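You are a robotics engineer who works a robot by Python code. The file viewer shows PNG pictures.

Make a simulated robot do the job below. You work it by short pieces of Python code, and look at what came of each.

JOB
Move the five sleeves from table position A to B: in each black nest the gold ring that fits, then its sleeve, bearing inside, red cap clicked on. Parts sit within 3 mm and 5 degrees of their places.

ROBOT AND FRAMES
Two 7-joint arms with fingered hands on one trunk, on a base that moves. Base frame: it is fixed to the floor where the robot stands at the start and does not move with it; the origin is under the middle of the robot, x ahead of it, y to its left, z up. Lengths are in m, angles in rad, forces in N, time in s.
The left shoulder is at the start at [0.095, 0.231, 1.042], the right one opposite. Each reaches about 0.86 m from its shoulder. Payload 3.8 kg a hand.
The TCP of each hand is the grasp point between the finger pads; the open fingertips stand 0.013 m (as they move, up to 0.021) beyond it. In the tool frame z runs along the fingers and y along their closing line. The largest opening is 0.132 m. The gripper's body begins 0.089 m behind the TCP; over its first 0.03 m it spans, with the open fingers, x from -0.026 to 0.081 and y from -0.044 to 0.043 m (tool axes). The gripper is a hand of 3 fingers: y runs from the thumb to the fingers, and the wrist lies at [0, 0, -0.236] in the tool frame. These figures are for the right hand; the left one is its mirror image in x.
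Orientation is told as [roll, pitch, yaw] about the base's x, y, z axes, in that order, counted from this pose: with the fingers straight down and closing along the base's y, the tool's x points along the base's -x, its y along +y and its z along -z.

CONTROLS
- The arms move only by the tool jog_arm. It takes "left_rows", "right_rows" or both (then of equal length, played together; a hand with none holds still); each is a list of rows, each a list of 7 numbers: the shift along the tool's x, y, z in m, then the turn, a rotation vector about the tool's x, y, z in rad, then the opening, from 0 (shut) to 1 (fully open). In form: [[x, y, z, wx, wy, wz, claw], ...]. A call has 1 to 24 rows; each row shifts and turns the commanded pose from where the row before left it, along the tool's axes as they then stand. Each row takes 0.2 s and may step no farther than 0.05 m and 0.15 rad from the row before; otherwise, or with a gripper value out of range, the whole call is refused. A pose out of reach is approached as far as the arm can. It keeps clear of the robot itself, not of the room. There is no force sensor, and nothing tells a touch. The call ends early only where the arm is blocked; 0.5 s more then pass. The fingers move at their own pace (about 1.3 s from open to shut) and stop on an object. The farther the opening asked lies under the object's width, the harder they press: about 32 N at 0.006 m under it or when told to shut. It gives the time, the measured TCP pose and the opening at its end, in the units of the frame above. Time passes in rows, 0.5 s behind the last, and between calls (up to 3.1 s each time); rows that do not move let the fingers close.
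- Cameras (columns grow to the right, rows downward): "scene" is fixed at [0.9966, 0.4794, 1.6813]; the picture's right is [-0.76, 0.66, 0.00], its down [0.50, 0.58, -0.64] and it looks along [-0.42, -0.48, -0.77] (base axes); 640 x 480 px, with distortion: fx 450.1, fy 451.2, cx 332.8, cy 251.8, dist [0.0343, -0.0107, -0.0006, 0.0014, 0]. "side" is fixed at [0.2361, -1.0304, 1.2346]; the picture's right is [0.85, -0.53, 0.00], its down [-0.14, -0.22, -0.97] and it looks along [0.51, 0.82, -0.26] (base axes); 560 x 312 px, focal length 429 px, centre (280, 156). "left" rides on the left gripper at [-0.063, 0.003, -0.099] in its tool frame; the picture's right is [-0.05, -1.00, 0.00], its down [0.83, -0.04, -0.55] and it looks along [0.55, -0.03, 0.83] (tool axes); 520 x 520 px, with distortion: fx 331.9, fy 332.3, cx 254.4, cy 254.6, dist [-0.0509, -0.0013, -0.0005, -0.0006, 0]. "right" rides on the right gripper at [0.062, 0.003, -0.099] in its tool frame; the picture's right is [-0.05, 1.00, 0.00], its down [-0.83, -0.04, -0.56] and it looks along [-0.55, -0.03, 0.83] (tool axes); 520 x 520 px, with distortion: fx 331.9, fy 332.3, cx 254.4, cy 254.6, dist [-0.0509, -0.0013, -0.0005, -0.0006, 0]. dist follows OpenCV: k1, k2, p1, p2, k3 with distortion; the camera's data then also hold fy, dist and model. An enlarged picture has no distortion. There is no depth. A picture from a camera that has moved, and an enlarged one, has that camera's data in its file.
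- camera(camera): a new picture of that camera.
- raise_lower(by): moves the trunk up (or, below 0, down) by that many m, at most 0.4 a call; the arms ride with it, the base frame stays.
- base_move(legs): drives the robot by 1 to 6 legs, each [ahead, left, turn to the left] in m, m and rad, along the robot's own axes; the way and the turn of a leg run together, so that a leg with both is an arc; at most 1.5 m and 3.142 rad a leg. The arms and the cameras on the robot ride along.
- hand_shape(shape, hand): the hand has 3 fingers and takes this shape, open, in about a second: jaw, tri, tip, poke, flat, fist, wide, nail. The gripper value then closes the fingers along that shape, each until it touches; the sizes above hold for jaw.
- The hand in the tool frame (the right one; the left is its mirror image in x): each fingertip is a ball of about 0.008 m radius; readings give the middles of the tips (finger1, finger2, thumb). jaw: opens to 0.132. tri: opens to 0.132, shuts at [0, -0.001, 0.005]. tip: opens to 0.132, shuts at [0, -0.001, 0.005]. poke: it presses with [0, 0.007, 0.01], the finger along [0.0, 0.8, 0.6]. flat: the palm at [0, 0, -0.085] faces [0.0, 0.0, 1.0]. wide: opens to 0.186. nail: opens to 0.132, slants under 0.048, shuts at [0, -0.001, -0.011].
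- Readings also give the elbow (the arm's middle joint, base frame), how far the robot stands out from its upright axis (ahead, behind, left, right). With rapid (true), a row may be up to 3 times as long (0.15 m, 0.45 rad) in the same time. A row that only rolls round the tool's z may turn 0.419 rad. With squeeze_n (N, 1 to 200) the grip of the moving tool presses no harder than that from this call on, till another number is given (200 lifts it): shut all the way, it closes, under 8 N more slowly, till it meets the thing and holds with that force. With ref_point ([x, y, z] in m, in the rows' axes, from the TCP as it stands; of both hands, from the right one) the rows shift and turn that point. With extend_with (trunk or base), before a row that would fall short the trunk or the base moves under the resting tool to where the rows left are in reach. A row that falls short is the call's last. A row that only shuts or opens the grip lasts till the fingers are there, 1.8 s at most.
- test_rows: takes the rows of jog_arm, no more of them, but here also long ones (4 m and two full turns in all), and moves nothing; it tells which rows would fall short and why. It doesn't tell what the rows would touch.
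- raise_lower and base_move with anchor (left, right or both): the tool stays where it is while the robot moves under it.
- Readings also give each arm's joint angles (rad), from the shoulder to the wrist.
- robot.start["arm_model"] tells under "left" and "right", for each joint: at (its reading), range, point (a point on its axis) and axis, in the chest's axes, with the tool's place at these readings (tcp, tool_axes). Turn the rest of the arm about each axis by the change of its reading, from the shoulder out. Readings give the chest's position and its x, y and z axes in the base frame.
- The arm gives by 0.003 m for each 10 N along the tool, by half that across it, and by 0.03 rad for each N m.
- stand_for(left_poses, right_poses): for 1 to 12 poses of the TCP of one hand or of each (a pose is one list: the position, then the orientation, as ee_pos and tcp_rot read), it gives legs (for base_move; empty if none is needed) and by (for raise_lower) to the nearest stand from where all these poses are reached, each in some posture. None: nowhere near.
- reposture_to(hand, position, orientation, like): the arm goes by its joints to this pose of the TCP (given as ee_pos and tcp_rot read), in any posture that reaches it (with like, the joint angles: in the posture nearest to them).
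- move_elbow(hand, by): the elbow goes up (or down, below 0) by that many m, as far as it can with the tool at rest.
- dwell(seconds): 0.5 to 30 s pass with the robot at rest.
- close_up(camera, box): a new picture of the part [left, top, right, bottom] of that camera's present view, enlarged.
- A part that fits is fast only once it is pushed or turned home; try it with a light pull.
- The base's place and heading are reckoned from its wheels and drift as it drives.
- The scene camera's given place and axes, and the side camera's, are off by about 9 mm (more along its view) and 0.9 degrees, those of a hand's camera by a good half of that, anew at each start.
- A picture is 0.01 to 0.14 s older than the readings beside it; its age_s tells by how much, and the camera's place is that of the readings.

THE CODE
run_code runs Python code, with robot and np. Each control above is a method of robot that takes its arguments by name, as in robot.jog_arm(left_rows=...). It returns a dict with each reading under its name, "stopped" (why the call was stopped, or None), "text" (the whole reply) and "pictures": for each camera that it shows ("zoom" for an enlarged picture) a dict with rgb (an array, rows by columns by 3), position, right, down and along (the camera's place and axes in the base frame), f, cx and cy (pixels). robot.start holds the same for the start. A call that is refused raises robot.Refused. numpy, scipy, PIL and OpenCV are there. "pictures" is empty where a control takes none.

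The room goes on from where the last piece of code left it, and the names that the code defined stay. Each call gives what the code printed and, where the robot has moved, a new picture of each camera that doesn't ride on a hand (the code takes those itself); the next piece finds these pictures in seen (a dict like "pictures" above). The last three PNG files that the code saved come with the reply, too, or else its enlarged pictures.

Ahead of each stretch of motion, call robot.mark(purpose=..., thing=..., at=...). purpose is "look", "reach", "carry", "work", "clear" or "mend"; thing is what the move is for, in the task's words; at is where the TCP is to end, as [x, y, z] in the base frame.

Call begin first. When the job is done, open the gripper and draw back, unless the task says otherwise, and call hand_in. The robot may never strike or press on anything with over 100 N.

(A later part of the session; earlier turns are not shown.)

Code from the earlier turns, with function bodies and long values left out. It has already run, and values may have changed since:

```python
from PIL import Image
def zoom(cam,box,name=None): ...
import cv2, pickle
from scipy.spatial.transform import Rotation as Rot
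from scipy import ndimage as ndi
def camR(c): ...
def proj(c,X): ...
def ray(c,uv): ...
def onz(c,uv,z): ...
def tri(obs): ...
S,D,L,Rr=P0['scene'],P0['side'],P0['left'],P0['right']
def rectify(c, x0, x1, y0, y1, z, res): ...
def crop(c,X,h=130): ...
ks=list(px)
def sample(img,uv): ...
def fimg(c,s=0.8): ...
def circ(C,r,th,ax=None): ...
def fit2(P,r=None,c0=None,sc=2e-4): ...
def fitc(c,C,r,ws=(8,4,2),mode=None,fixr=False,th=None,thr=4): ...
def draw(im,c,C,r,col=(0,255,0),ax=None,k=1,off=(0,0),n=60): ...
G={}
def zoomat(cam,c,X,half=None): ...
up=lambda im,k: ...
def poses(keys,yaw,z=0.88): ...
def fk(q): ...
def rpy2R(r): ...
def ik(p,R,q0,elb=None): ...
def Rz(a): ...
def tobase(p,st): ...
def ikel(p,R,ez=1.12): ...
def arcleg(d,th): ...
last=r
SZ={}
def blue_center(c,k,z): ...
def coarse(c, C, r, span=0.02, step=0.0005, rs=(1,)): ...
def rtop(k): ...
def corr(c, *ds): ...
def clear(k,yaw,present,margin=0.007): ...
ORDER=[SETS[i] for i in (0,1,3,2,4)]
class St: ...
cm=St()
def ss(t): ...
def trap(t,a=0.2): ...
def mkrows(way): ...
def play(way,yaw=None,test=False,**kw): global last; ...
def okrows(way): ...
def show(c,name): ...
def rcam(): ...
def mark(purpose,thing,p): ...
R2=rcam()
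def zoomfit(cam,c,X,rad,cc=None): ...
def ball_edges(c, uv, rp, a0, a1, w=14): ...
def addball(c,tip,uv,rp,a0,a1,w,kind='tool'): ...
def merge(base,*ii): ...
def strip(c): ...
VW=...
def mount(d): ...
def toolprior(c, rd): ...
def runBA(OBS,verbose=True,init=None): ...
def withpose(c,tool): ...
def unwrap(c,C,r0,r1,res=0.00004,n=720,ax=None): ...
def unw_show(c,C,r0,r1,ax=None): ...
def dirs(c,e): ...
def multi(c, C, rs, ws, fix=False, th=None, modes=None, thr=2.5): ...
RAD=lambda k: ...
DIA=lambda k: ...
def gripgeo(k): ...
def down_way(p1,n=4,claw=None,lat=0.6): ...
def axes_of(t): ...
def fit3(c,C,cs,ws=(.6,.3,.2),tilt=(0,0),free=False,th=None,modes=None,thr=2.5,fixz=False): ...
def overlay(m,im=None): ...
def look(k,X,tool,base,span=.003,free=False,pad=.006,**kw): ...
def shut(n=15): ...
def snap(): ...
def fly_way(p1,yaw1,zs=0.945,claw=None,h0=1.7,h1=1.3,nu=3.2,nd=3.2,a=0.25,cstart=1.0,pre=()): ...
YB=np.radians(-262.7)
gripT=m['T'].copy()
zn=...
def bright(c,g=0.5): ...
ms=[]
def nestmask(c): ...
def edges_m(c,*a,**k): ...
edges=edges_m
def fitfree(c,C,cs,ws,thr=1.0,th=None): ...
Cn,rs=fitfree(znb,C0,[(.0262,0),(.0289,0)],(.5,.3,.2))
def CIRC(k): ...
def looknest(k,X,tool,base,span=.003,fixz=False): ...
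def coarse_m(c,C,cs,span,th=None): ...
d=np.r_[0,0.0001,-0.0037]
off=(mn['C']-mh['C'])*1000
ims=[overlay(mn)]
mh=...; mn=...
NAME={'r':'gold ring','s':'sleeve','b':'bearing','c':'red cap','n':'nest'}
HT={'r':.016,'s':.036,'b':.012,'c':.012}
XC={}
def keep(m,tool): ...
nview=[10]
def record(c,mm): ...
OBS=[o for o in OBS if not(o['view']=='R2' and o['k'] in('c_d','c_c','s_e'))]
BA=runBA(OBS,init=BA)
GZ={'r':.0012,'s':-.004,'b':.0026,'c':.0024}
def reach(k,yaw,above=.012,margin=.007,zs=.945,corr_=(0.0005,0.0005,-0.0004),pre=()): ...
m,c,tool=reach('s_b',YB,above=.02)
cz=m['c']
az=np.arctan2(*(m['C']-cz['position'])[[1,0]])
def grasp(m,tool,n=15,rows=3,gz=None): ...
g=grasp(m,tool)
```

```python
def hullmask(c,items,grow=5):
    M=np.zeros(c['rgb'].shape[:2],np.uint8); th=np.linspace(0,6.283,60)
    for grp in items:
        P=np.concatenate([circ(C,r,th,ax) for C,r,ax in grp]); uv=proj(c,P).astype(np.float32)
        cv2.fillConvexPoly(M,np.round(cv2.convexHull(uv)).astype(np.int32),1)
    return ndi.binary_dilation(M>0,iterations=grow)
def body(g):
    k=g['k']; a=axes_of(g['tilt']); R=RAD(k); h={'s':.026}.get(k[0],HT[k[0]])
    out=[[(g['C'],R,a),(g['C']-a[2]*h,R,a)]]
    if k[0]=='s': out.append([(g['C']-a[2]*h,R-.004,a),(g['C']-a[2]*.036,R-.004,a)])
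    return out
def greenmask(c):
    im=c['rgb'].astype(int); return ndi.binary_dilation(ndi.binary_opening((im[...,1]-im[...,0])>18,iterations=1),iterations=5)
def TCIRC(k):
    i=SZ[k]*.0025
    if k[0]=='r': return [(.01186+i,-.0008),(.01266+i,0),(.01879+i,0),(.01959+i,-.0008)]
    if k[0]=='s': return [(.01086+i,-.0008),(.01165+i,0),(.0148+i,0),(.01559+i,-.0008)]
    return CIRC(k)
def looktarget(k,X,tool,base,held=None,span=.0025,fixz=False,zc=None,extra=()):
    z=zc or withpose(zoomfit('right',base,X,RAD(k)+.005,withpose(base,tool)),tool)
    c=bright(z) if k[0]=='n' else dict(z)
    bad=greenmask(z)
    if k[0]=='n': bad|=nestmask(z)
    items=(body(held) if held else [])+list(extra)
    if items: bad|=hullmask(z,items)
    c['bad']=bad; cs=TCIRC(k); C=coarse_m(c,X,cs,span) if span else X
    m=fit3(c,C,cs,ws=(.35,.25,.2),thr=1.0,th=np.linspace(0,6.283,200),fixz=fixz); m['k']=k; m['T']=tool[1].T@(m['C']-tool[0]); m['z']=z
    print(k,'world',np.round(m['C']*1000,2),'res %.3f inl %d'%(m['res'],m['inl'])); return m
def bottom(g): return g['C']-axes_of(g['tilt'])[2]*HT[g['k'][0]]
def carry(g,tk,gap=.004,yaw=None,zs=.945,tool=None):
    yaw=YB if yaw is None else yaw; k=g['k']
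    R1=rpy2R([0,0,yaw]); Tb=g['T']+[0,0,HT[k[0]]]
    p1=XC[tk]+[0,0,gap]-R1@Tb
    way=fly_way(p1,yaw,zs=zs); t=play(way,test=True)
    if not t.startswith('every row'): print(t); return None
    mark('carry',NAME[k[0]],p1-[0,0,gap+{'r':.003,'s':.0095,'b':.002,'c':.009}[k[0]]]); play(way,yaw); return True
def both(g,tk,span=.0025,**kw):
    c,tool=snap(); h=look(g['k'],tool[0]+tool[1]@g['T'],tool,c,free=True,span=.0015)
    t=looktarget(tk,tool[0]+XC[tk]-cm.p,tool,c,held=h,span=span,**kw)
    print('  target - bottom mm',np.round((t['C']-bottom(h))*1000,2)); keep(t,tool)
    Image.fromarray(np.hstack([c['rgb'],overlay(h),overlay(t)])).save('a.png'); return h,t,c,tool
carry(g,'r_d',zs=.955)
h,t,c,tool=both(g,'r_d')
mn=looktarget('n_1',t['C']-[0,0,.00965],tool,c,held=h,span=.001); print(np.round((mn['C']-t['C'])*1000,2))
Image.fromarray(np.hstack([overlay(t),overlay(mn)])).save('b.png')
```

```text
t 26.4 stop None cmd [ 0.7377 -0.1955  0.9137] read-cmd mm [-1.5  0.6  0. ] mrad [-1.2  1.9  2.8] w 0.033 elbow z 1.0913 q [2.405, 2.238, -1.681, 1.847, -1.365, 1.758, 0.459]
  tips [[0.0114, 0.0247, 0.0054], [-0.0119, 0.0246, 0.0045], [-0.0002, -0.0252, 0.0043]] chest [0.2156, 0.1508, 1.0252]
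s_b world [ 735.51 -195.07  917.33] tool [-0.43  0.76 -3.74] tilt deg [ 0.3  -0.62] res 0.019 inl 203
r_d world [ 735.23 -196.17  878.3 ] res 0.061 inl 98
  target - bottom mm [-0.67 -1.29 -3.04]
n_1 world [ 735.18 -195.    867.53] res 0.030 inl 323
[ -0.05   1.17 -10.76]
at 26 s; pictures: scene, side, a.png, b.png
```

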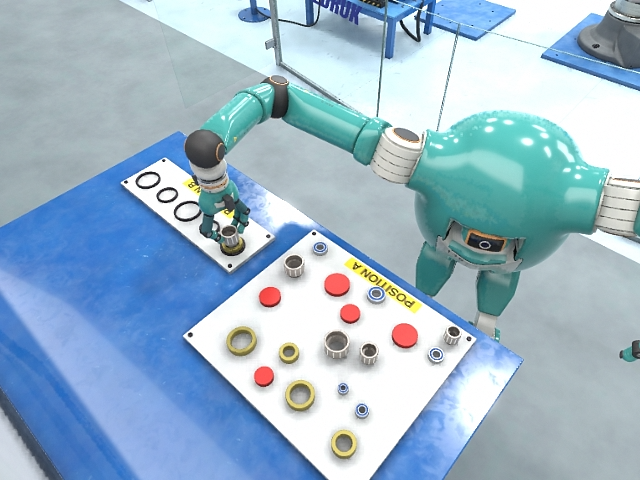

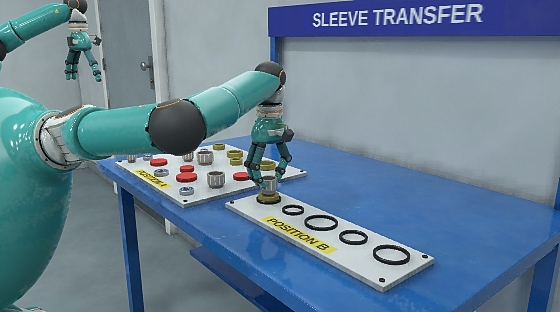

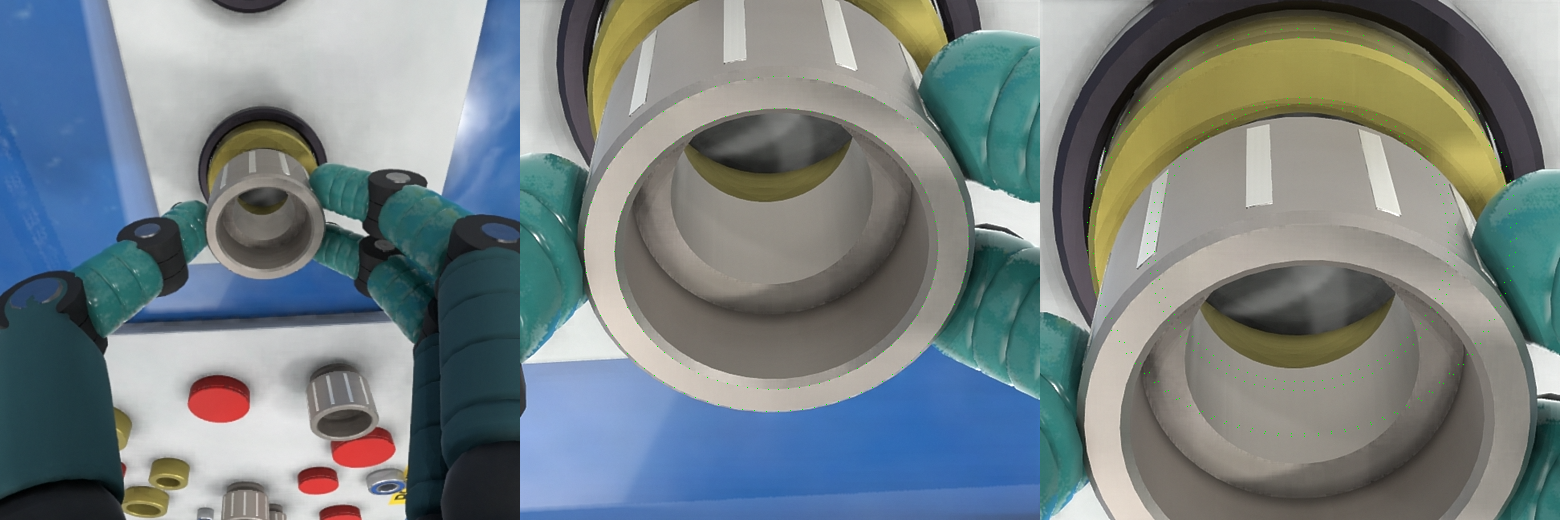

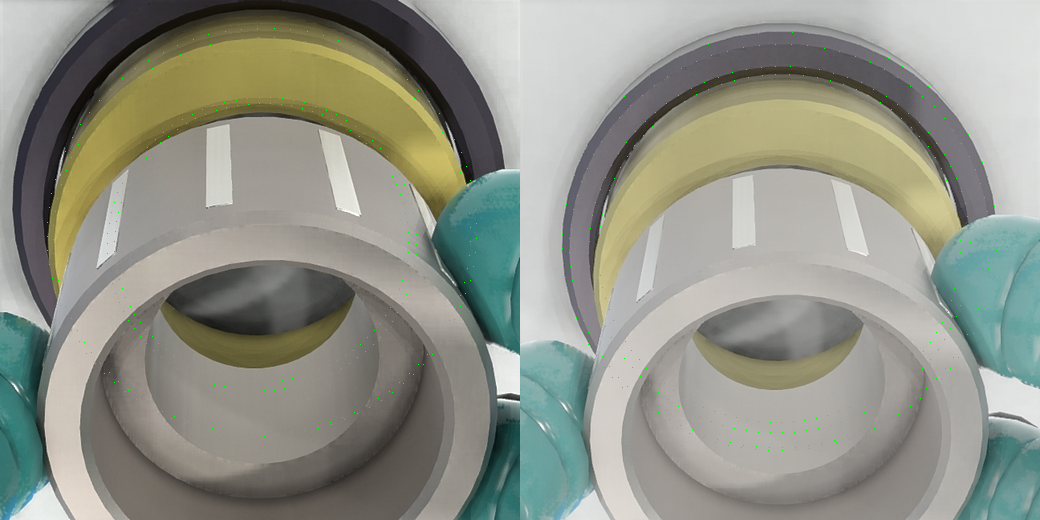

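```python
def looktarget(k,X,tool,base,held=None,span=.0025,fixz=False,zc=None,extra=(),X2=None):
    z=zc or withpose(zoomfit('right',base,X,RAD(k)+.006,withpose(base,tool)),tool)
    c=bright(z) if k[0]=='n' else dict(z)
    bad=greenmask(z)
    if k[0]=='n': bad|=nestmask(z)
    items=(body(held) if held else [])+list(extra)
    if items: bad|=hullmask(z,items)
    c['bad']=bad; cs=TCIRC(k); C=coarse_m(c,X,cs,span) if span else np.array(X)
    v=(C-c['position']); u=np.r_[v[:2]/np.linalg.norm(v[:2]),0]; v=v/abs(v[2])
    starts=[C+u*a+v*b for a in(0,-.0008,.0008) for b in((0,) if fixz else(0,-.001,.001))]+([np.array(X2)] if X2 is not None else [])
    res=[]
    for s in starts:
        try: res.append(fit3(c,s,cs,ws=(.35,.25,.2),thr=1.0,th=np.linspace(0,6.283,200),fixz=fixz))
        except Exception as ex: pass
    res.sort(key=lambda m:-m['inl']); m=res[0]; m['k']=k; m['T']=tool[1].T@(m['C']-tool[0]); m['z']=z
    alt=[r_['inl'] for r_ in res if np.linalg.norm(r_['C']-m['C'])>.0004][:1]
    print(k,'world',np.round(m['C']*1000,2),'res %.3f inl %d'%(m['res'],m['inl']),'alt',alt); return m
t=looktarget('r_d',t['C'],tool,c,held=h,zc=t['z'],X2=mn['C']+[0,0,.00965]); keep(t,tool)
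print(np.round((mn['C']-t['C'])*1000,2),'target - bottom mm',np.round((t['C']-bottom(h))*1000,2))
Dc=corr(D,BA['D'])
def sidez(X,name='b.png',k=2):
    z=zoomat('side',Dc,X); Image.fromarray(up(z['rgb'],k)).save(name); return corr(z,BA['D'])
sz=sidez(t['C']+[0,0,.015]); Image.fromarray(up(overlay(t),1.5)).save('a.png')
```

```text
r_d world [ 735.21 -194.92  877.41] res 0.024 inl 176 alt [131]
[-0.03 -0.07 -9.87] target - bottom mm [-0.69 -0.04 -3.93]
at 26 s; pictures: b.png, a.png
```

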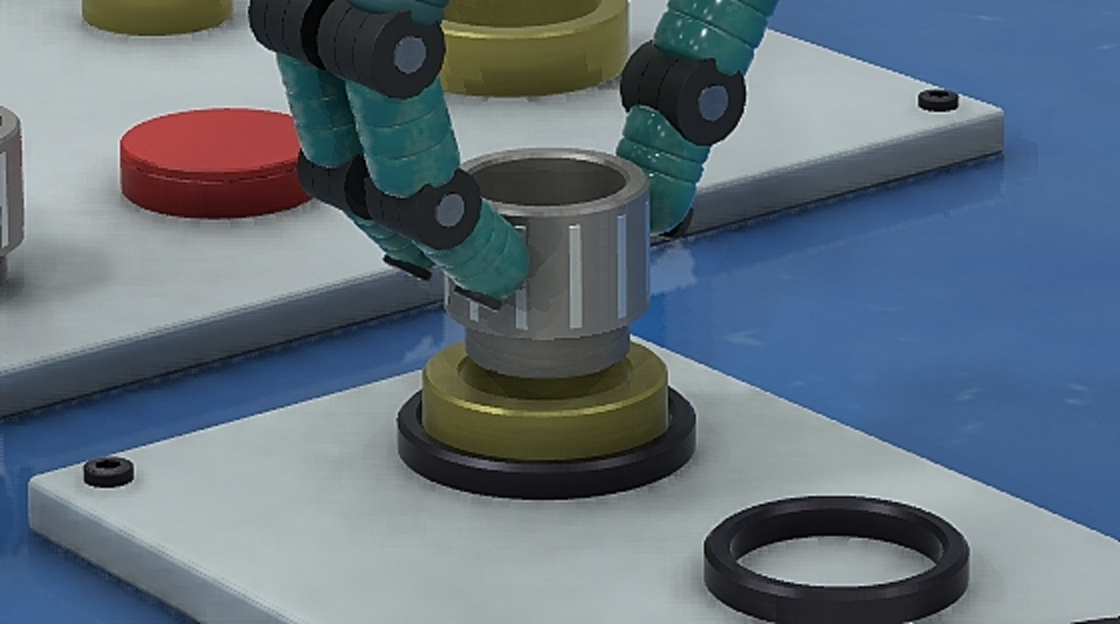

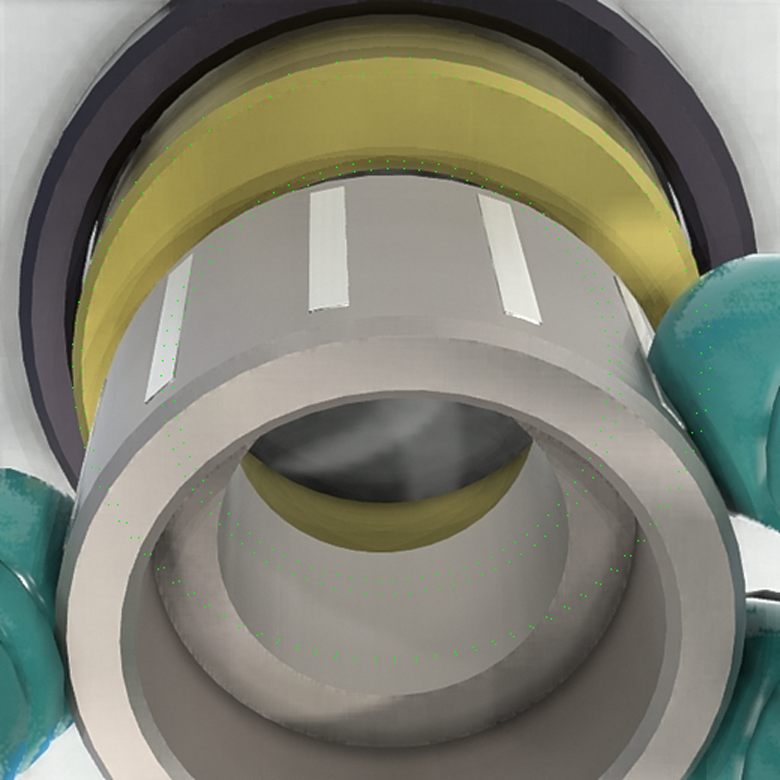

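```python
def approach(h,t,gap,rows=2,untilt=False):
    d=t['C']+[0,0,gap]-bottom(h)
    if not untilt: return play(down_way(cm.p+d,rows,lat=0.5))
    Q=Rot.from_rotvec([-h['tilt'][0],-h['tilt'][1],0]); lever=cm.R@(h['T']+[0,0,HT[h['k'][0]]])
    way=[]
    for (p,R,cl),s in zip(down_way(cm.p+d,rows,lat=0.5),np.arange(1,rows+1)/rows):
        Qs=Rot.from_rotvec(Q.as_rotvec()*ss(s/.5)).as_matrix(); way.append((p+lever-Qs@lever,Qs@R,cl))
    return play(way)
approach(h,t,0.0002)
h,t,c,tool=both(h,'r_d',span=.001)
mn=looktarget('n_1',t['C']-[0,0,.0098],tool,c,held=h,span=.001); print(np.round((mn['C']-t['C'])*1000,2))
```

```text
t 27.3 stop None cmd [ 0.737  -0.1955  0.91  ] read-cmd mm [-2.1  0.5  1.2] mrad [-1.2  1.9  0.8] w 0.033 elbow z 1.091 q [2.4, 2.243, -1.686, 1.855, -1.367, 1.747, 0.461]
  tips [[0.0114, 0.0247, 0.0054], [-0.0119, 0.0246, 0.0045], [-0.0002, -0.0252, 0.0043]] chest [0.2156, 0.1508, 1.0251]
s_b world [ 734.34 -194.82  913.87] tool [-0.45  0.76 -3.7 ] tilt deg [ 0.31 -0.63] res 0.018 inl 202
r_d world [ 735.17 -194.48  877.43] res 0.018 inl 173 alt [110]
  target - bottom mm [ 0.43  0.14 -0.45]
n_1 world [ 735.15 -194.57  867.61] res 0.028 inl 306 alt [132]
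[-0.02 -0.09 -9.82]
at 27 s; pictures: scene, side, a.png
```

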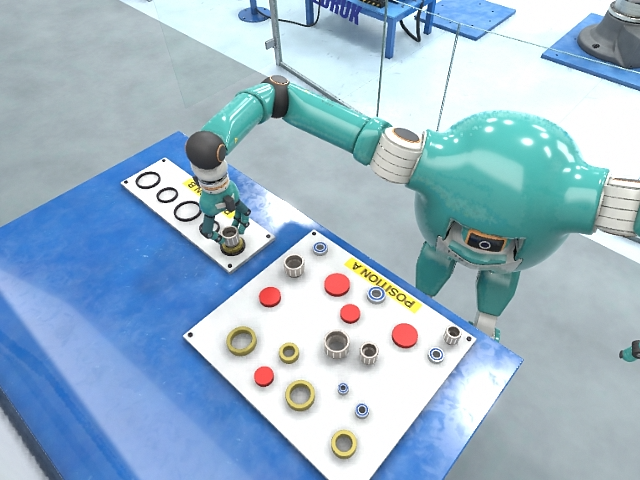

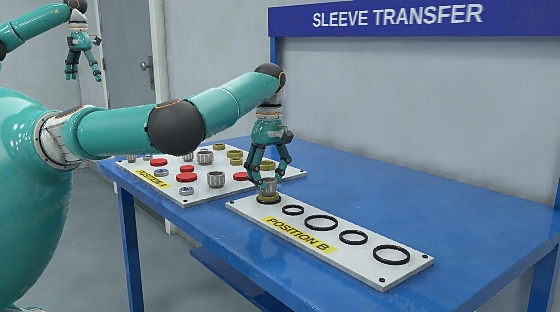

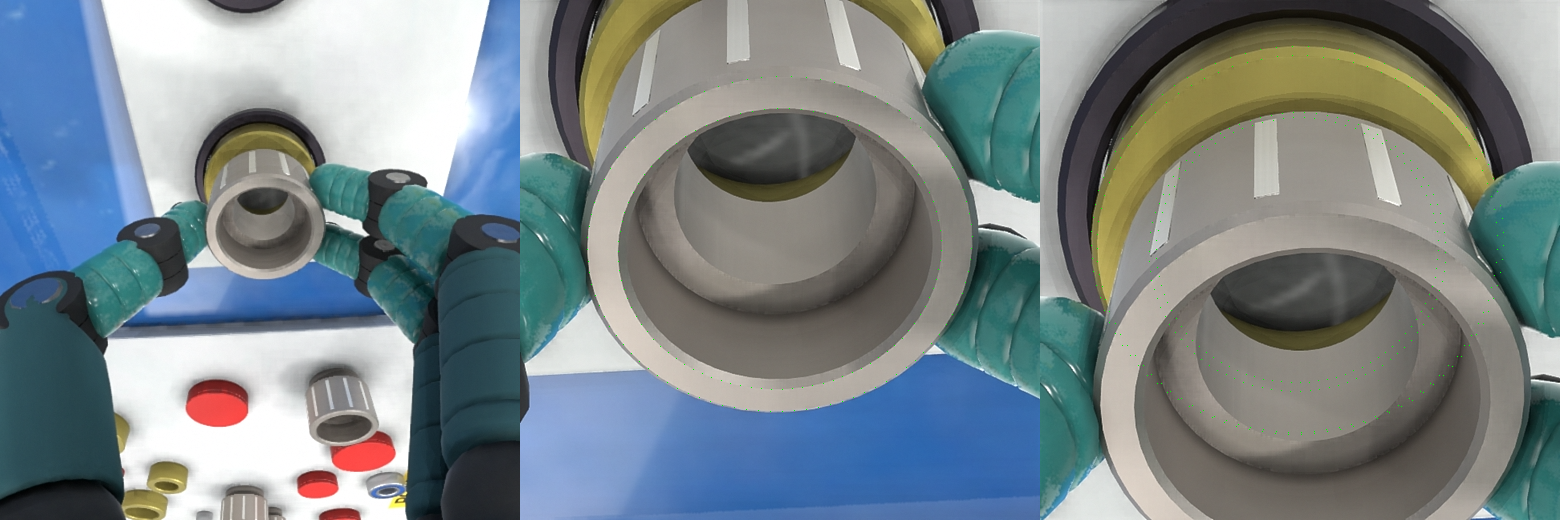

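```python
def ease(h,t,depth,gain=.8,first=.0003):
    d=t['C']-bottom(h); dz=d[2]-depth
    p1=cm.p+np.r_[d[:2]*gain,-first]; p2=cm.p+np.r_[d[:2]*gain,dz]
    n=max(1,int(np.ceil(abs(dz)/.004)))
    return play([(p1,cm.R,cm.claw)]+[(p1+(p2-p1)*i/n,cm.R,cm.claw) for i in range(1,n+1)])
T0=h['T'].copy()
ease(h,t,.003)
h,t,c,tool=both(h,'r_d',span=.001)
print('slip',np.round((h['T']-T0)*1000,2))
```

```text
t 28.1 stop None cmd [ 0.7373 -0.1954  0.9065] read-cmd mm [-0.9 -0.5 -0.1] mrad [-1.2  1.9  0.8] w 0.033 elbow z 1.0839 q [2.449, 2.246, -1.735, 1.857, -1.386, 1.749, 0.463]
  tips [[0.0114, 0.0247, 0.0054], [-0.0119, 0.0246, 0.0045], [-0.0002, -0.0252, 0.0043]] chest [0.2156, 0.15, 1.0257]
s_b world [ 735.63 -195.46  909.72] tool [-0.42  0.76 -3.71] tilt deg [ 0.53 -0.59] res 0.019 inl 201
r_d world [ 735.9  -194.98  877.04] res 0.019 inl 164 alt [85]
  target - bottom mm [-0.1   0.14  3.31]
slip [ 0.03 -0.   -0.01]
at 28 s; pictures: scene, side, a.png
```

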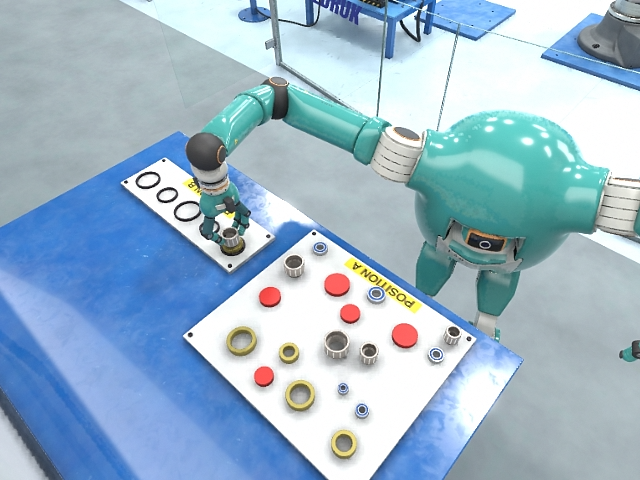

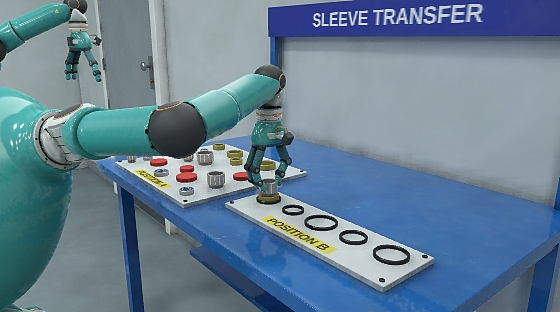

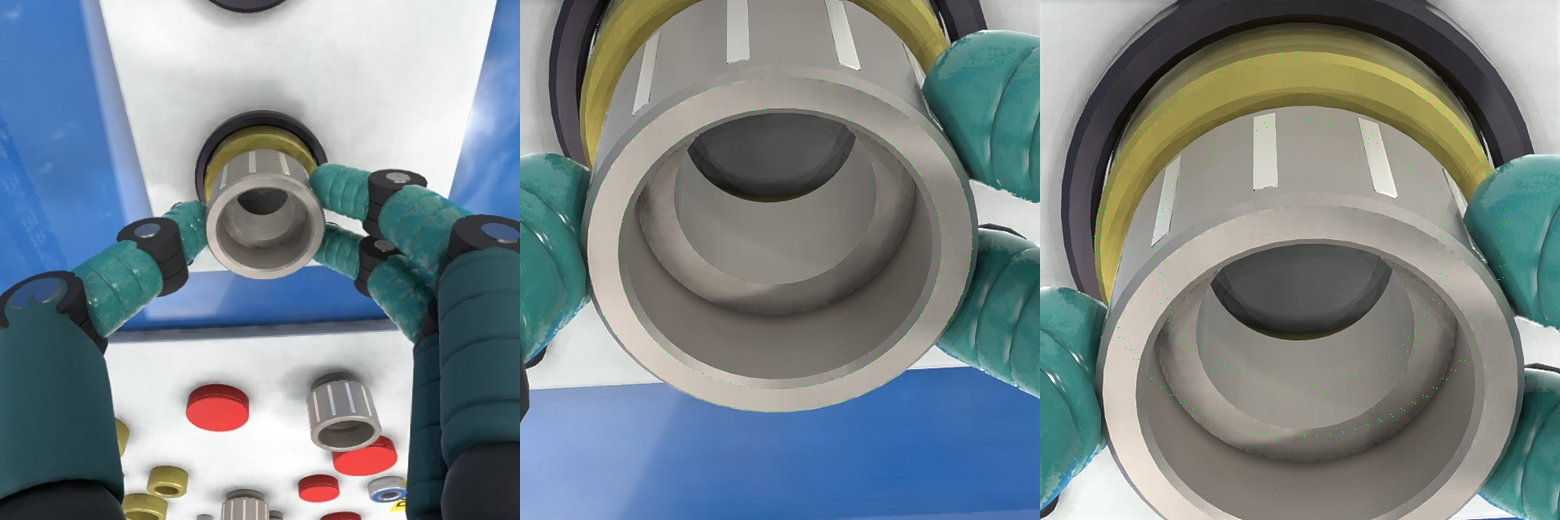

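```python
def openw(k,margin=.005): return (DIA(k)+2*margin-.002)/.132
def release(k,margin=.005):
    mark('clear',NAME[k[0]],cm.p); return play([(cm.p.copy(),cm.R,openw(k,margin))])
def settled(k,X,tk=None,dz=None):
    c,tool=snap(); s=look(k,X,tool,c,free=True,span=.002); keep(s,tool); ims=[c['rgb'],overlay(s)]
    if tk:
        t=looktarget(tk,s['C']-[0,0,dz],tool,c,held=s if k[0]!='b' else None,span=.001); keep(t,tool); ims.append(overlay(t))
        print('  part top - target top mm',np.round((s['C']-t['C'])*1000,2))
    Image.fromarray(np.hstack(ims)).save('a.png'); return s,c,tool
d=t['C']-bottom(h)
play(down_way(cm.p+[0,0,d[2]-.0095],2))
release('s_b')
s,c,tool=settled('s_b',t['C']+[0,0,.026],'n_1',.0358)
sz=sidez(t['C']+[0,0,.015])
```

```text
t 28.8 stop None cmd [ 0.7373 -0.1954  0.9003] read-cmd mm [-0.5  0.8  0.2] mrad [-1.5  3.8  0.8] w 0.033 elbow z 1.0886 q [2.44, 2.246, -1.747, 1.862, -1.388, 1.73, 0.463]
  tips [[0.0114, 0.0247, 0.0054], [-0.0119, 0.0246, 0.0045], [-0.0002, -0.0252, 0.0043]] chest [0.2156, 0.15, 1.0257]
t 30.0 stop None cmd [ 0.7373 -0.1954  0.9003] read-cmd mm [-0.5  0.9  0.2] mrad [-1.2  1.9  0.8] w 0.0478 elbow z 1.0886 q [2.44, 2.246, -1.747, 1.862, -1.388, 1.728, 0.463]
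  tips [[0.0119, 0.0315, 0.0053], [-0.0123, 0.0319, 0.0062], [-0.0001, -0.0336, 0.0044]] chest [0.2156, 0.1501, 1.0257]
s_b world [ 736.1  -194.41  903.33] tool [-0.48  0.58 -3.2 ] tilt deg [ 0.18 -0.02] res 0.016 inl 197
n_1 world [ 735.74 -194.76  867.49] res 0.029 inl 346 alt [96]
  part top - target top mm [ 0.36  0.35 35.84]
at 30 s; pictures: scene, side, a.png, b.png
```

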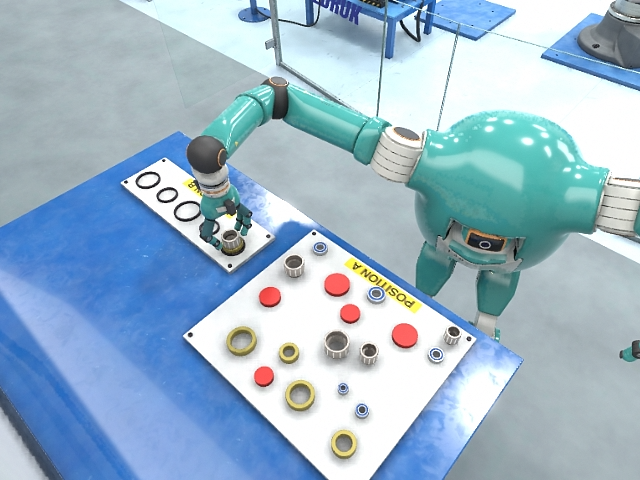

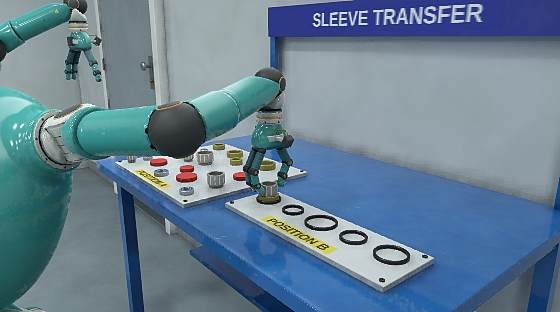

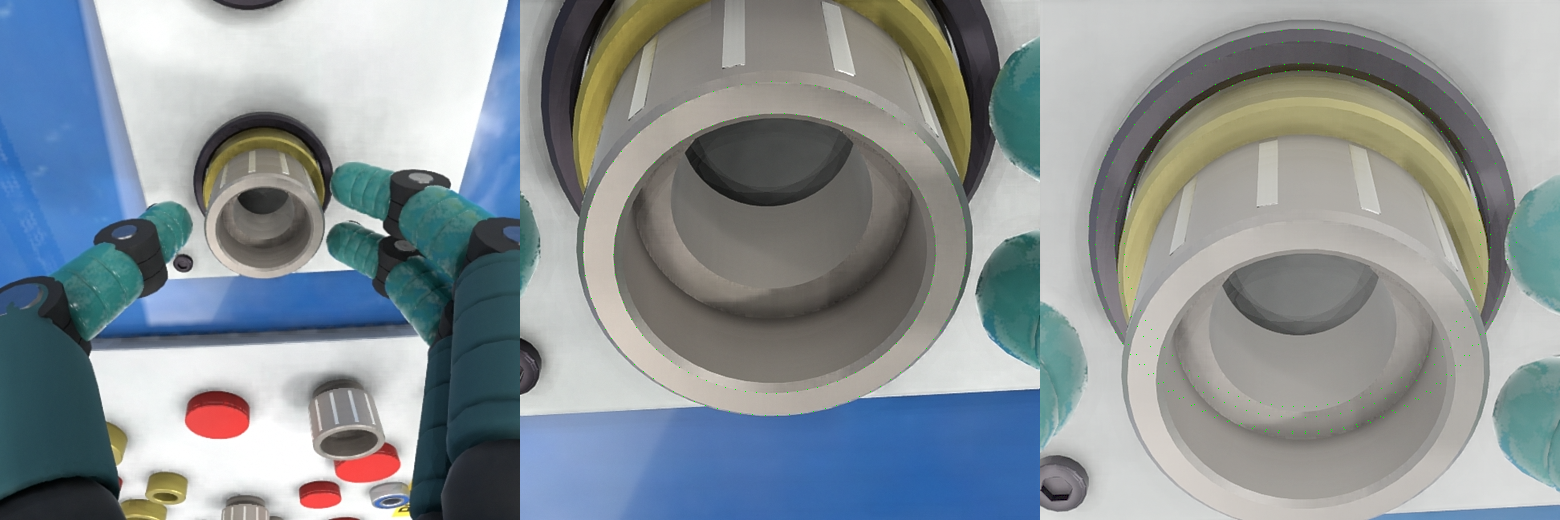

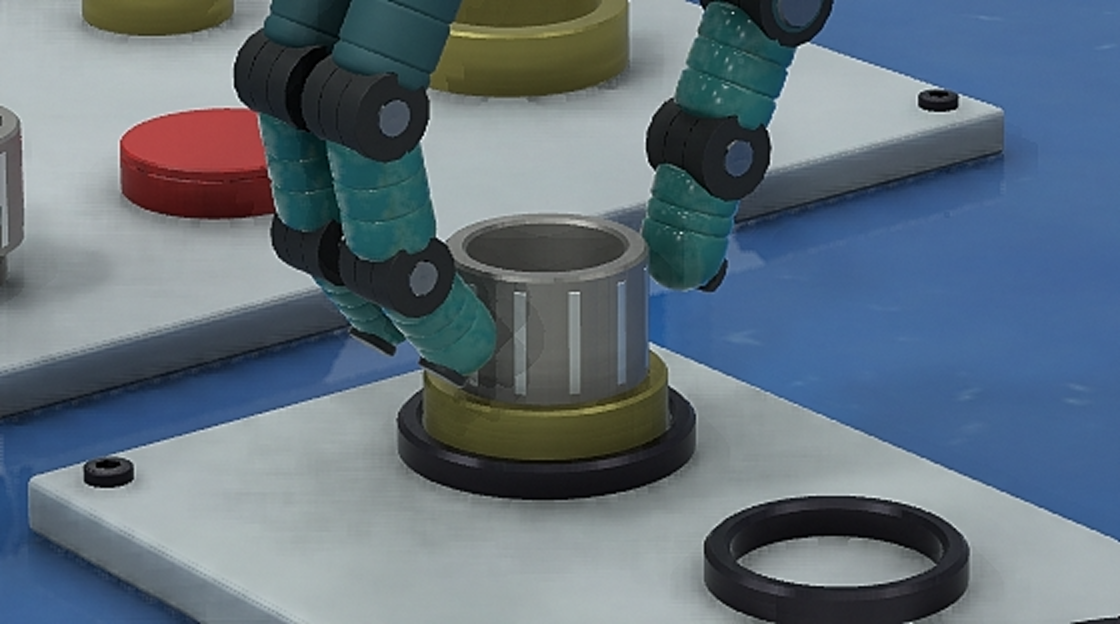

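```python
def intool(uv,x):
    mp,mR=mount(BA['M']); cc=dict(strip(R2)); cc['position']=mp; cc['right'],cc['down'],cc['along']=mR
    d=ray(cc,uv)[0]; return mp+d*(x-mp[0])/d[0]
print(intool((438,179),.0215),intool((107,235),.0100),intool((420,179),.0215),intool((120,235),.0100))
present=set(ks)-{'r_d','s_b'}
def finger_pts(half):
    out=[]
    for x,sg in ((.012,1),(-.012,1),(0,-1)):
        y=half+.0085; sl=np.interp(half,[.005,.03,.066],[.019,.015,.002]) if sg>0 else np.interp(half,[.005,.03,.066],[.016,.012,.008])
        a=np.array([x,sg*y,.0055]); b=np.array([x,sg*(y+sl),.0055-np.sqrt(.024**2-sl**2)]); c_=b+[0,sg*.009,-.03]
        out+=[(a+(b-a)*s,.009+.001*s) for s in(0,.33,.66,1)]+[(b+(c_-b)*s,.0105) for s in(.33,.66,1)]
    return out
def clear(k,yaw,margin=.005,who=False):
    R=rpy2R([0,0,yaw]); p=G[k]['C']+[0,0,GZ[k[0]]]; best=(1,'')
    for t,rad in finger_pts(RAD(k)+margin-.001):
        q=p+R@t
        for j in present:
            if j==k or j[0]=='n': continue
            dr=np.linalg.norm((q-G[j]['C'])[:2])-RAD(j); dz=q[2]-G[j]['C'][2]
            best=min(best,(np.hypot(max(dr,0),max(dz,0))-rad,j))
    return best if who else best[0]
GZ['b']=.0042; GZ['c']=.0030
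yaws=np.arange(-140,-400,-15)
print('    ',*['%4d'%y for y in yaws])
pp=set(present)
for s_ in ORDER:
    for k in s_[1:]:
        if k not in present: continue
        print(k,'',*['%4d'%(1000*clear(k,np.radians(y))) for y in yaws]); present.discard(k)
present=pp
```

```text
[ 0.0215  0.0479 -0.0166] [ 0.01   -0.0452 -0.0181] [ 0.0215  0.0432 -0.0161] [ 0.01   -0.0412 -0.0185]
     -140 -155 -170 -185 -200 -215 -230 -245 -260 -275 -290 -305 -320 -335 -350 -365 -380 -395
b_c     2    1    3    1    2    2   -8   -9   -9   -9   -9   -4    5    6    4    6   12   13
c_b    48   58   49   39   26   13    2    0    0    1   10   23   36   46   56   50   38   25
r_b    14   16   17   16   13   14   13    6    2    4    6    9    7   12   12    8    9    8
s_e    27   26   28   33   39   46   54   53   46   39   34   30   30   32   37   44   50   56
b_d     6    8    4    3    4    6    4    8   11    9   12    9    3    0    0    2    0    1
c_e     9    5    6    9    6    9   17   27   32   23   13    5    1    3    2    3    9   19
r_e    38   31   31   27   17    8    4    4    4    4   10   20   29   39   36   36   29   20
s_d    -7   -7   -7   -5    4   13   22   25   23   17    7   -1   -5   -5   -1    6   16   25
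b_e    38   37   37   42   50   48   51   58   69   60   51   45   42   43   47   54   53   55
c_c    19    9    3    1    3    1    1    0    2    4    2    6   15   21   12    6    4   -1
r_a    89   80   77   78   85   96  109  109  108  105   96   89   79   73   74   73   76   85
s_c    61   70   81   74   66   56   48   43   42   45   53   59   59   65   74   64   54   45
b_b     9   10    9   14   22   32   41   50   45   35   26   18   13   13   17   25   29   30
c_a    12   14   12   19   31   30   35   45   58   56   42   28   19   15   20   30   34   37
r_c   169  181  194  200  189  176  163  154  148  148  148  150  158  169  182  194  201  188
s_a    46   55   56   47   37   30   24   21   23   21   22   27   34   43   53   58   49   40
b_a   222  213  208  206  209  216  225  236  248  243  232  221  211  204  202  203  202  206
c_d  1000 1000 1000 1000 1000 1000 1000 1000 1000 1000 1000 1000 1000 1000 1000 1000 1000 1000
at 30 s; pictures: none, as the robot has not moved
```

```python
def finger_pts(half):
    out=[]
    for x,sg in ((.012,1),(-.012,1),(0,-1)):
        y=half+.0083; sl=np.interp(half,[.005,.024,.031],[.017,.0117,.009]) if sg>0 else np.interp(half,[.005,.024,.031],[.012,.0076,.005])
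        a=np.array([x,sg*y,.0055]); b=np.array([x,sg*(y+sl),.0055-np.sqrt(.0245**2-sl**2)]); c_=b+[0,sg*.009,-.03]
        out+=[(a+(b-a)*s,.0085+.001*s) for s in(0,.33,.66,1)]+[(b+(c_-b)*s,.0105) for s in(.33,.66,1)]+[(a+[0,sg*.007,.003],.004)]
    return out
yaws=np.arange(-140,-330,-10)
print('    ',*['%4d'%y for y in yaws])
pp=set(present)
for s_ in ORDER[:3]:
    for k in s_[1:]:
        if k not in present: continue
        print(k,'',*['%4d'%round(1000*clear(k,np.radians(y))) for y in yaws]); present.discard(k)
present=pp
print([(y,clear('b_c',np.radians(y),who=True)) for y in (-200,-205,-210,-215,-220)])
```

```text
-140 -150 -160 -170 -180 -190 -200 -210 -220 -230 -240 -250 -260 -270 -280 -290 -300 -310 -320
b_c     4    4    5    7    5    4    5    5   -1   -8  -10  -10  -10  -10  -10  -10   -7    0    6
c_b    49   56   56   50   43   36   27   19   12    8    6    7    7    6    8   13   20   28   37
r_b    15   21   22   23   23   20   18   19   21   15   11    7    4    4    7   12   14   13   12
s_e    29   28   28   30   33   36   40   45   50   55   56   52   47   43   38   34   31   30   29
b_d    11   12    9    7    6    7    9   11    9    8   10   13   16   13   13   15   13    9    5
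c_e    13   11   11   12   14   14   13   13   16   20   26   32   33   27   21   16   11    7    6
r_e    42   39   37   37   31   25   19   13    9    7    7   10    7    6    8   12   18   24   30
s_d    -5   -4   -5   -5   -4    0    6   12   17   23   27   24   23   21   15    9    4    1   -2
b_e    43   43   42   42   45   49   54   53   53   55   59   64   70   66   61   56   52   50   48
c_c    20   14    9    5    4    4    7    4    4    5    6    7    7    9    8    7    8   12   17
[(-200, (np.float64(0.0048919799818051765), 'c_d')), (-205, (np.float64(0.006044605848985789), 'c_d')), (-210, (np.float64(0.005412598899636731), 's_e')), (-215, (np.float64(0.002419429576772752), 's_e')), (-220, (np.float64(-0.000804181574867769), 's_e'))]
at 30 s; pictures: none, as the robot has not moved
```

```python
m,c,tool=reach('b_c',np.radians(-203),above=.018,margin=.005,zs=.955,corr_=(.0012,.0005,0))
```

```text
t 34.1 stop None cmd [0.5857 0.3104 0.8959] read-cmd mm [-0.2  1.1 -1.2] mrad [-3.8  3.8 -4.2] w 0.0382 elbow z 1.1544 q [2.419, 0.888, -1.539, 1.843, -1.206, 1.445, 0.742]
  tips [[0.012, 0.0274, 0.0047], [-0.0123, 0.0282, 0.0069], [0.0007, -0.0283, 0.0039]] chest [0.2167, 0.1498, 1.0288]
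b_c world [584.9  311.07 874.37] tool [-0.48 -0.1  21.26] tilt deg [0. 0.] res 0.011 inl 120
  map err [0.41 1.2  0.66] cmd-frame err [0.76 0.73 0.94]
at 34 s; pictures: scene, side, a.png
```

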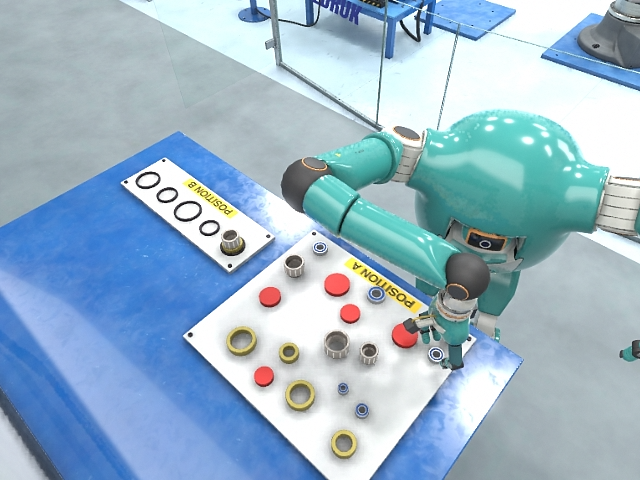

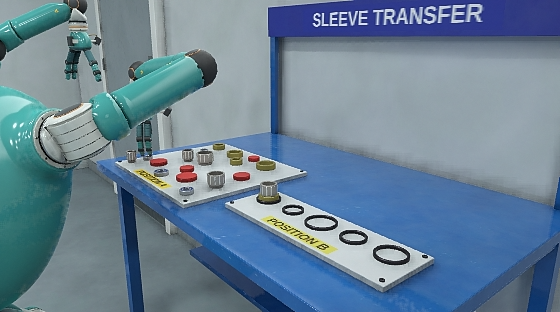

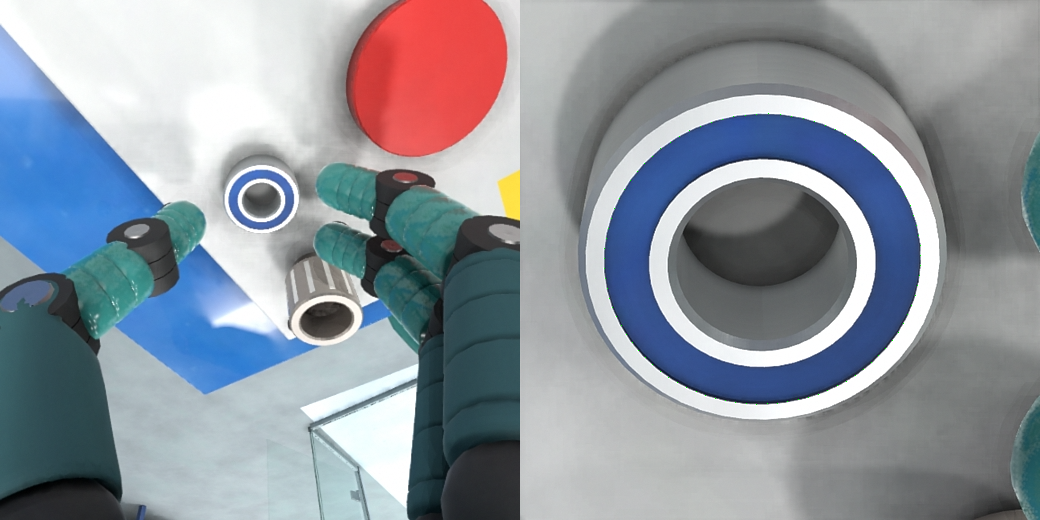

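```python
cz=m['c']; az=np.arctan2(*(m['C']-cz['position'])[[1,0]])
fitfree(cz,m['C'],[(.0132,0),(.0148,0),(.0093,0),(.0078,0)],(.5,.3,.2),thr=5)
fitfree(cz,m['C'],[(.0155,-.0008)],(.4,.3,.2))
for h_ in (.010,.011,.012):
    e=edges(cz,m['C']-[0,0,h_],.0155,7,az+np.pi+np.linspace(-.6,.6,40),thr=.5); P=onz(cz,e,m['C'][2]-h_); print(h_,len(e),np.median(np.linalg.norm((P-m['C'])[:,:2],axis=1))*1000)
zc=withpose(zoom('right',[340,0,520,180]),tool)
Cc=G['c_d']['C']+(m['C']-G['b_c']['C'])
Image.fromarray(np.vstack([unw_show(cz,m['C'],0.005,0.020),unw_show(zc,Cc,0.022,0.032)])).save('b.png')
Image.fromarray(up(zc['rgb'],2)).save('a.png')
record(c,[m])
```

```text
[584.9  311.08 874.37] [13.22 14.77  9.47  7.91] res 0.011 [240, 240, 240, 240]
[585.01 311.05 874.37] [15.34] res 0.041 [197]
0.01 40 15.67811176577371
0.011 40 15.394497593651375
0.012 40 15.097074429947023
at 34 s; pictures: b.png, a.png
```

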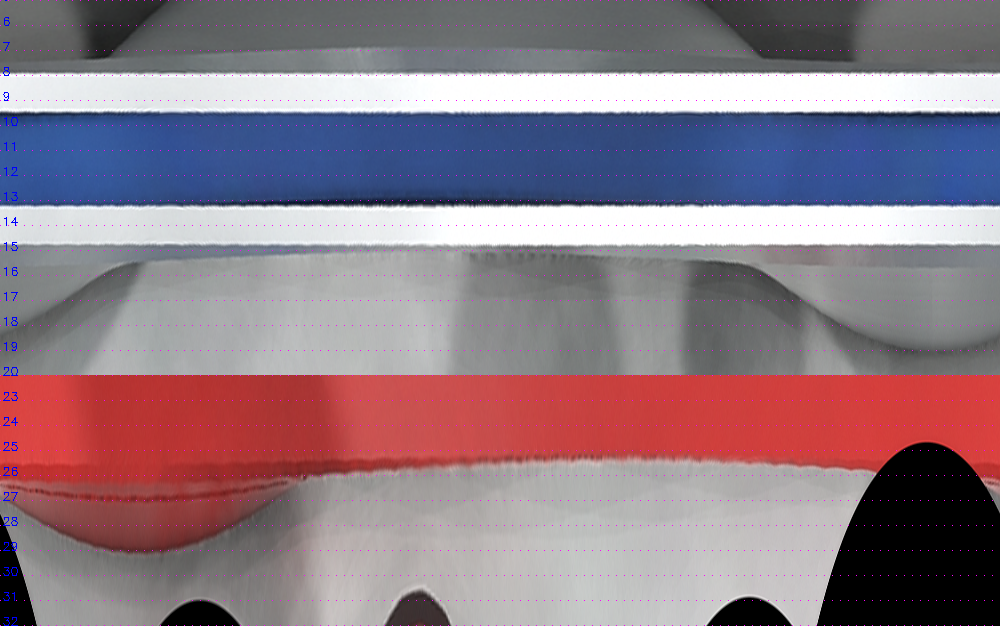

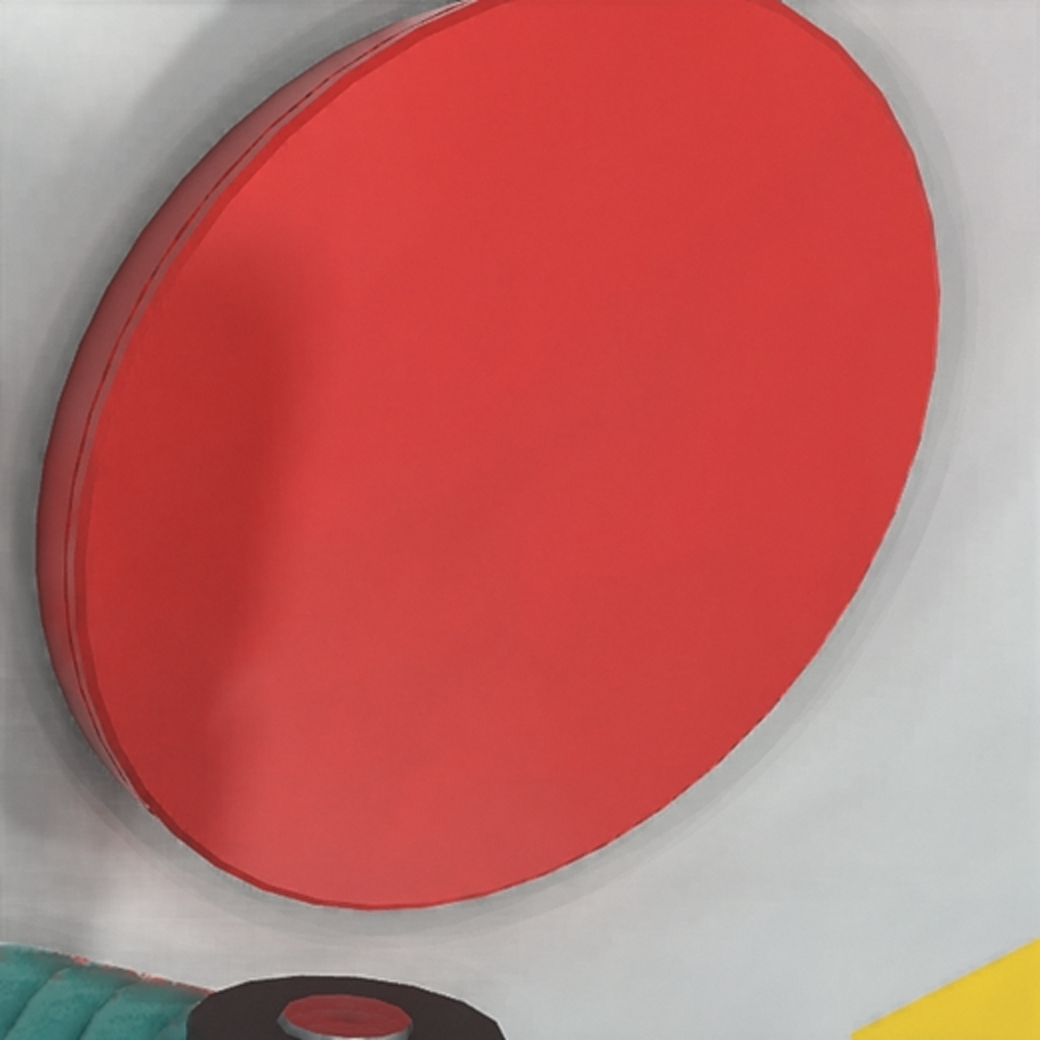

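```python
CAPR=.01795
_C2=CIRC
def CIRC(k):
    if k[0]=='b':
        r1=[.00892,.01109,.01321,.01538,.01757][SZ[k]]
        return [(r1,0)]
    return _C2(k)
g=grasp(m,tool,n=10,rows=3,gz=.0040)
```

```text
t 36.4 stop None cmd [0.5853 0.3106 0.8787] read-cmd mm [ 0.4 -0.8 -0.8] mrad [-3.8  3.8 -4.2] w 0.0229 elbow z 1.1525 q [2.393, 0.881, -1.552, 1.861, -1.237, 1.417, 0.757]
  tips [[0.0118, 0.0187, 0.005], [-0.0121, 0.0182, 0.0047], [-0.0001, -0.0208, 0.0037]] chest [0.2169, 0.1498, 1.0286]
b_c world [585.86 310.01 874.55] tool [0.43 0.08 3.79] tilt deg [-1.12 -0.04] res 0.011 inl 109
at 36 s; pictures: scene, side, a.png
```

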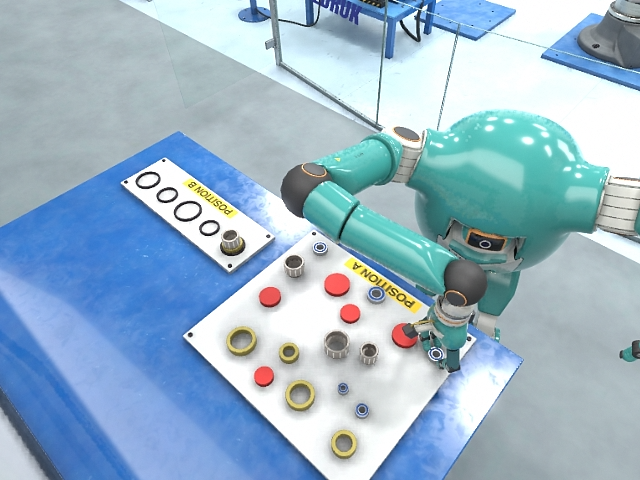

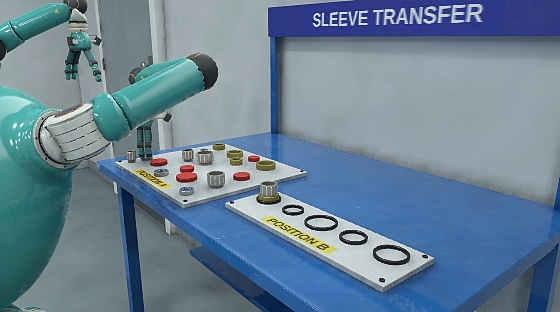

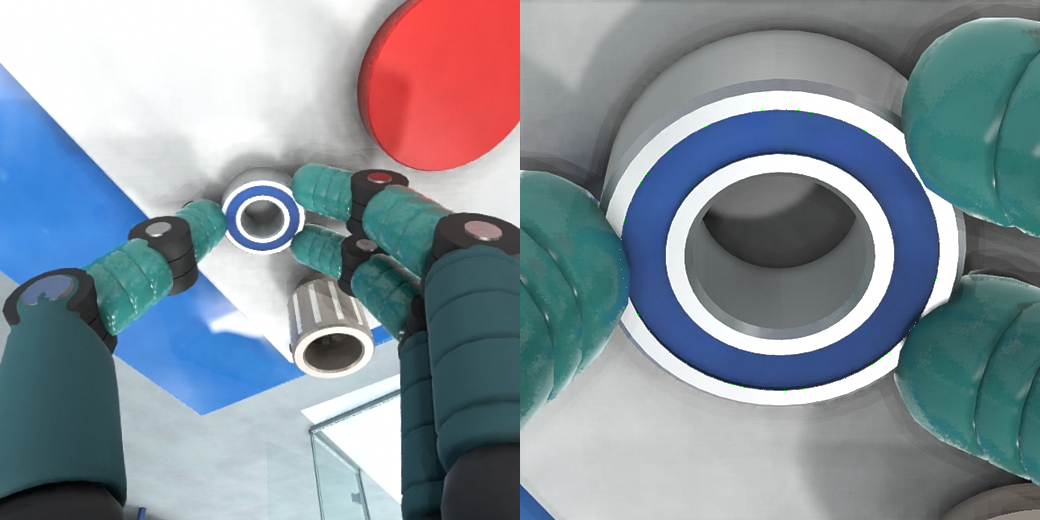

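```python
BC={'b_c':[(.01322,0),(.01477,0),(.00947,0),(.00791,0)]}
_C3=CIRC
def CIRC(k): return BC[k] if k in BC else _C3(k)
def look(k,X,tool,base,span=.003,free=False,pad=.006,**kw):
    cb=withpose(base,tool); c=withpose(zoomfit('right',base,X,RAD(k)+pad,cb),tool)
    cs=CIRC(k); c['bad']=greenmask(c) if k[0]!='b' else greenmask2(c)
    C=coarse(c,X,[r for r,_ in cs],span=span,step=max(span/15,.0001))
    if k[0]=='b': kw['modes']=[(1,.3,-.5),(-1,-1,-1),(-1,-.3,.5),(1,1,1)][:len(cs)]
    m=fit3(c,C,cs,**kw)
    if free: m=fit3(c,m['C'],cs,free=True,**{**kw,'ws':(.4,.25,.2)})
    m['T']=tool[1].T@(m['C']-tool[0]); m['k']=k
    print(k,'world',np.round(m['C']*1000,2),'tool',np.round(m['T']*1000,2),'tilt deg',np.round(np.degrees(m['tilt']),2),'res %.3f inl %d'%(m['res'],m['inl']))
    return m
def greenmask2(c):
    im=c['rgb'].astype(int); return ndi.binary_dilation(ndi.binary_opening(((im[...,1]-im[...,0])>18)&((im[...,2]-im[...,1])<18),iterations=2),iterations=5)
present.discard('b_c')
carry(g,'s_b',zs=.95)
h,t,c,tool=both(g,'s_b')
sz=sidez(t['C'])
```

```text
t 40.5 stop None cmd [ 0.7367 -0.1946  0.9233] read-cmd mm [-1.1  0.8 -0.5] mrad [ 3.2 -1.6  1.8] w 0.022 elbow z 1.0873 q [2.424, 2.236, -1.672, 1.843, -1.363, 1.784, 0.466]
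  tips [[0.012, 0.0182, 0.0038], [-0.0121, 0.0182, 0.0047], [-0.0005, -0.0191, 0.0037]] chest [0.2158, 0.1516, 1.0276]
b_c world [ 735.68 -194.55  918.62] tool [ 0.53 -0.27  4.09] tilt deg [0.11 2.97] res 0.011 inl 380
s_b world [ 735.76 -194.35  902.73] res 0.017 inl 281 alt [112]
  target - bottom mm [ 0.7   0.17 -3.91]
at 40 s; pictures: scene, side, a.png, b.png
```

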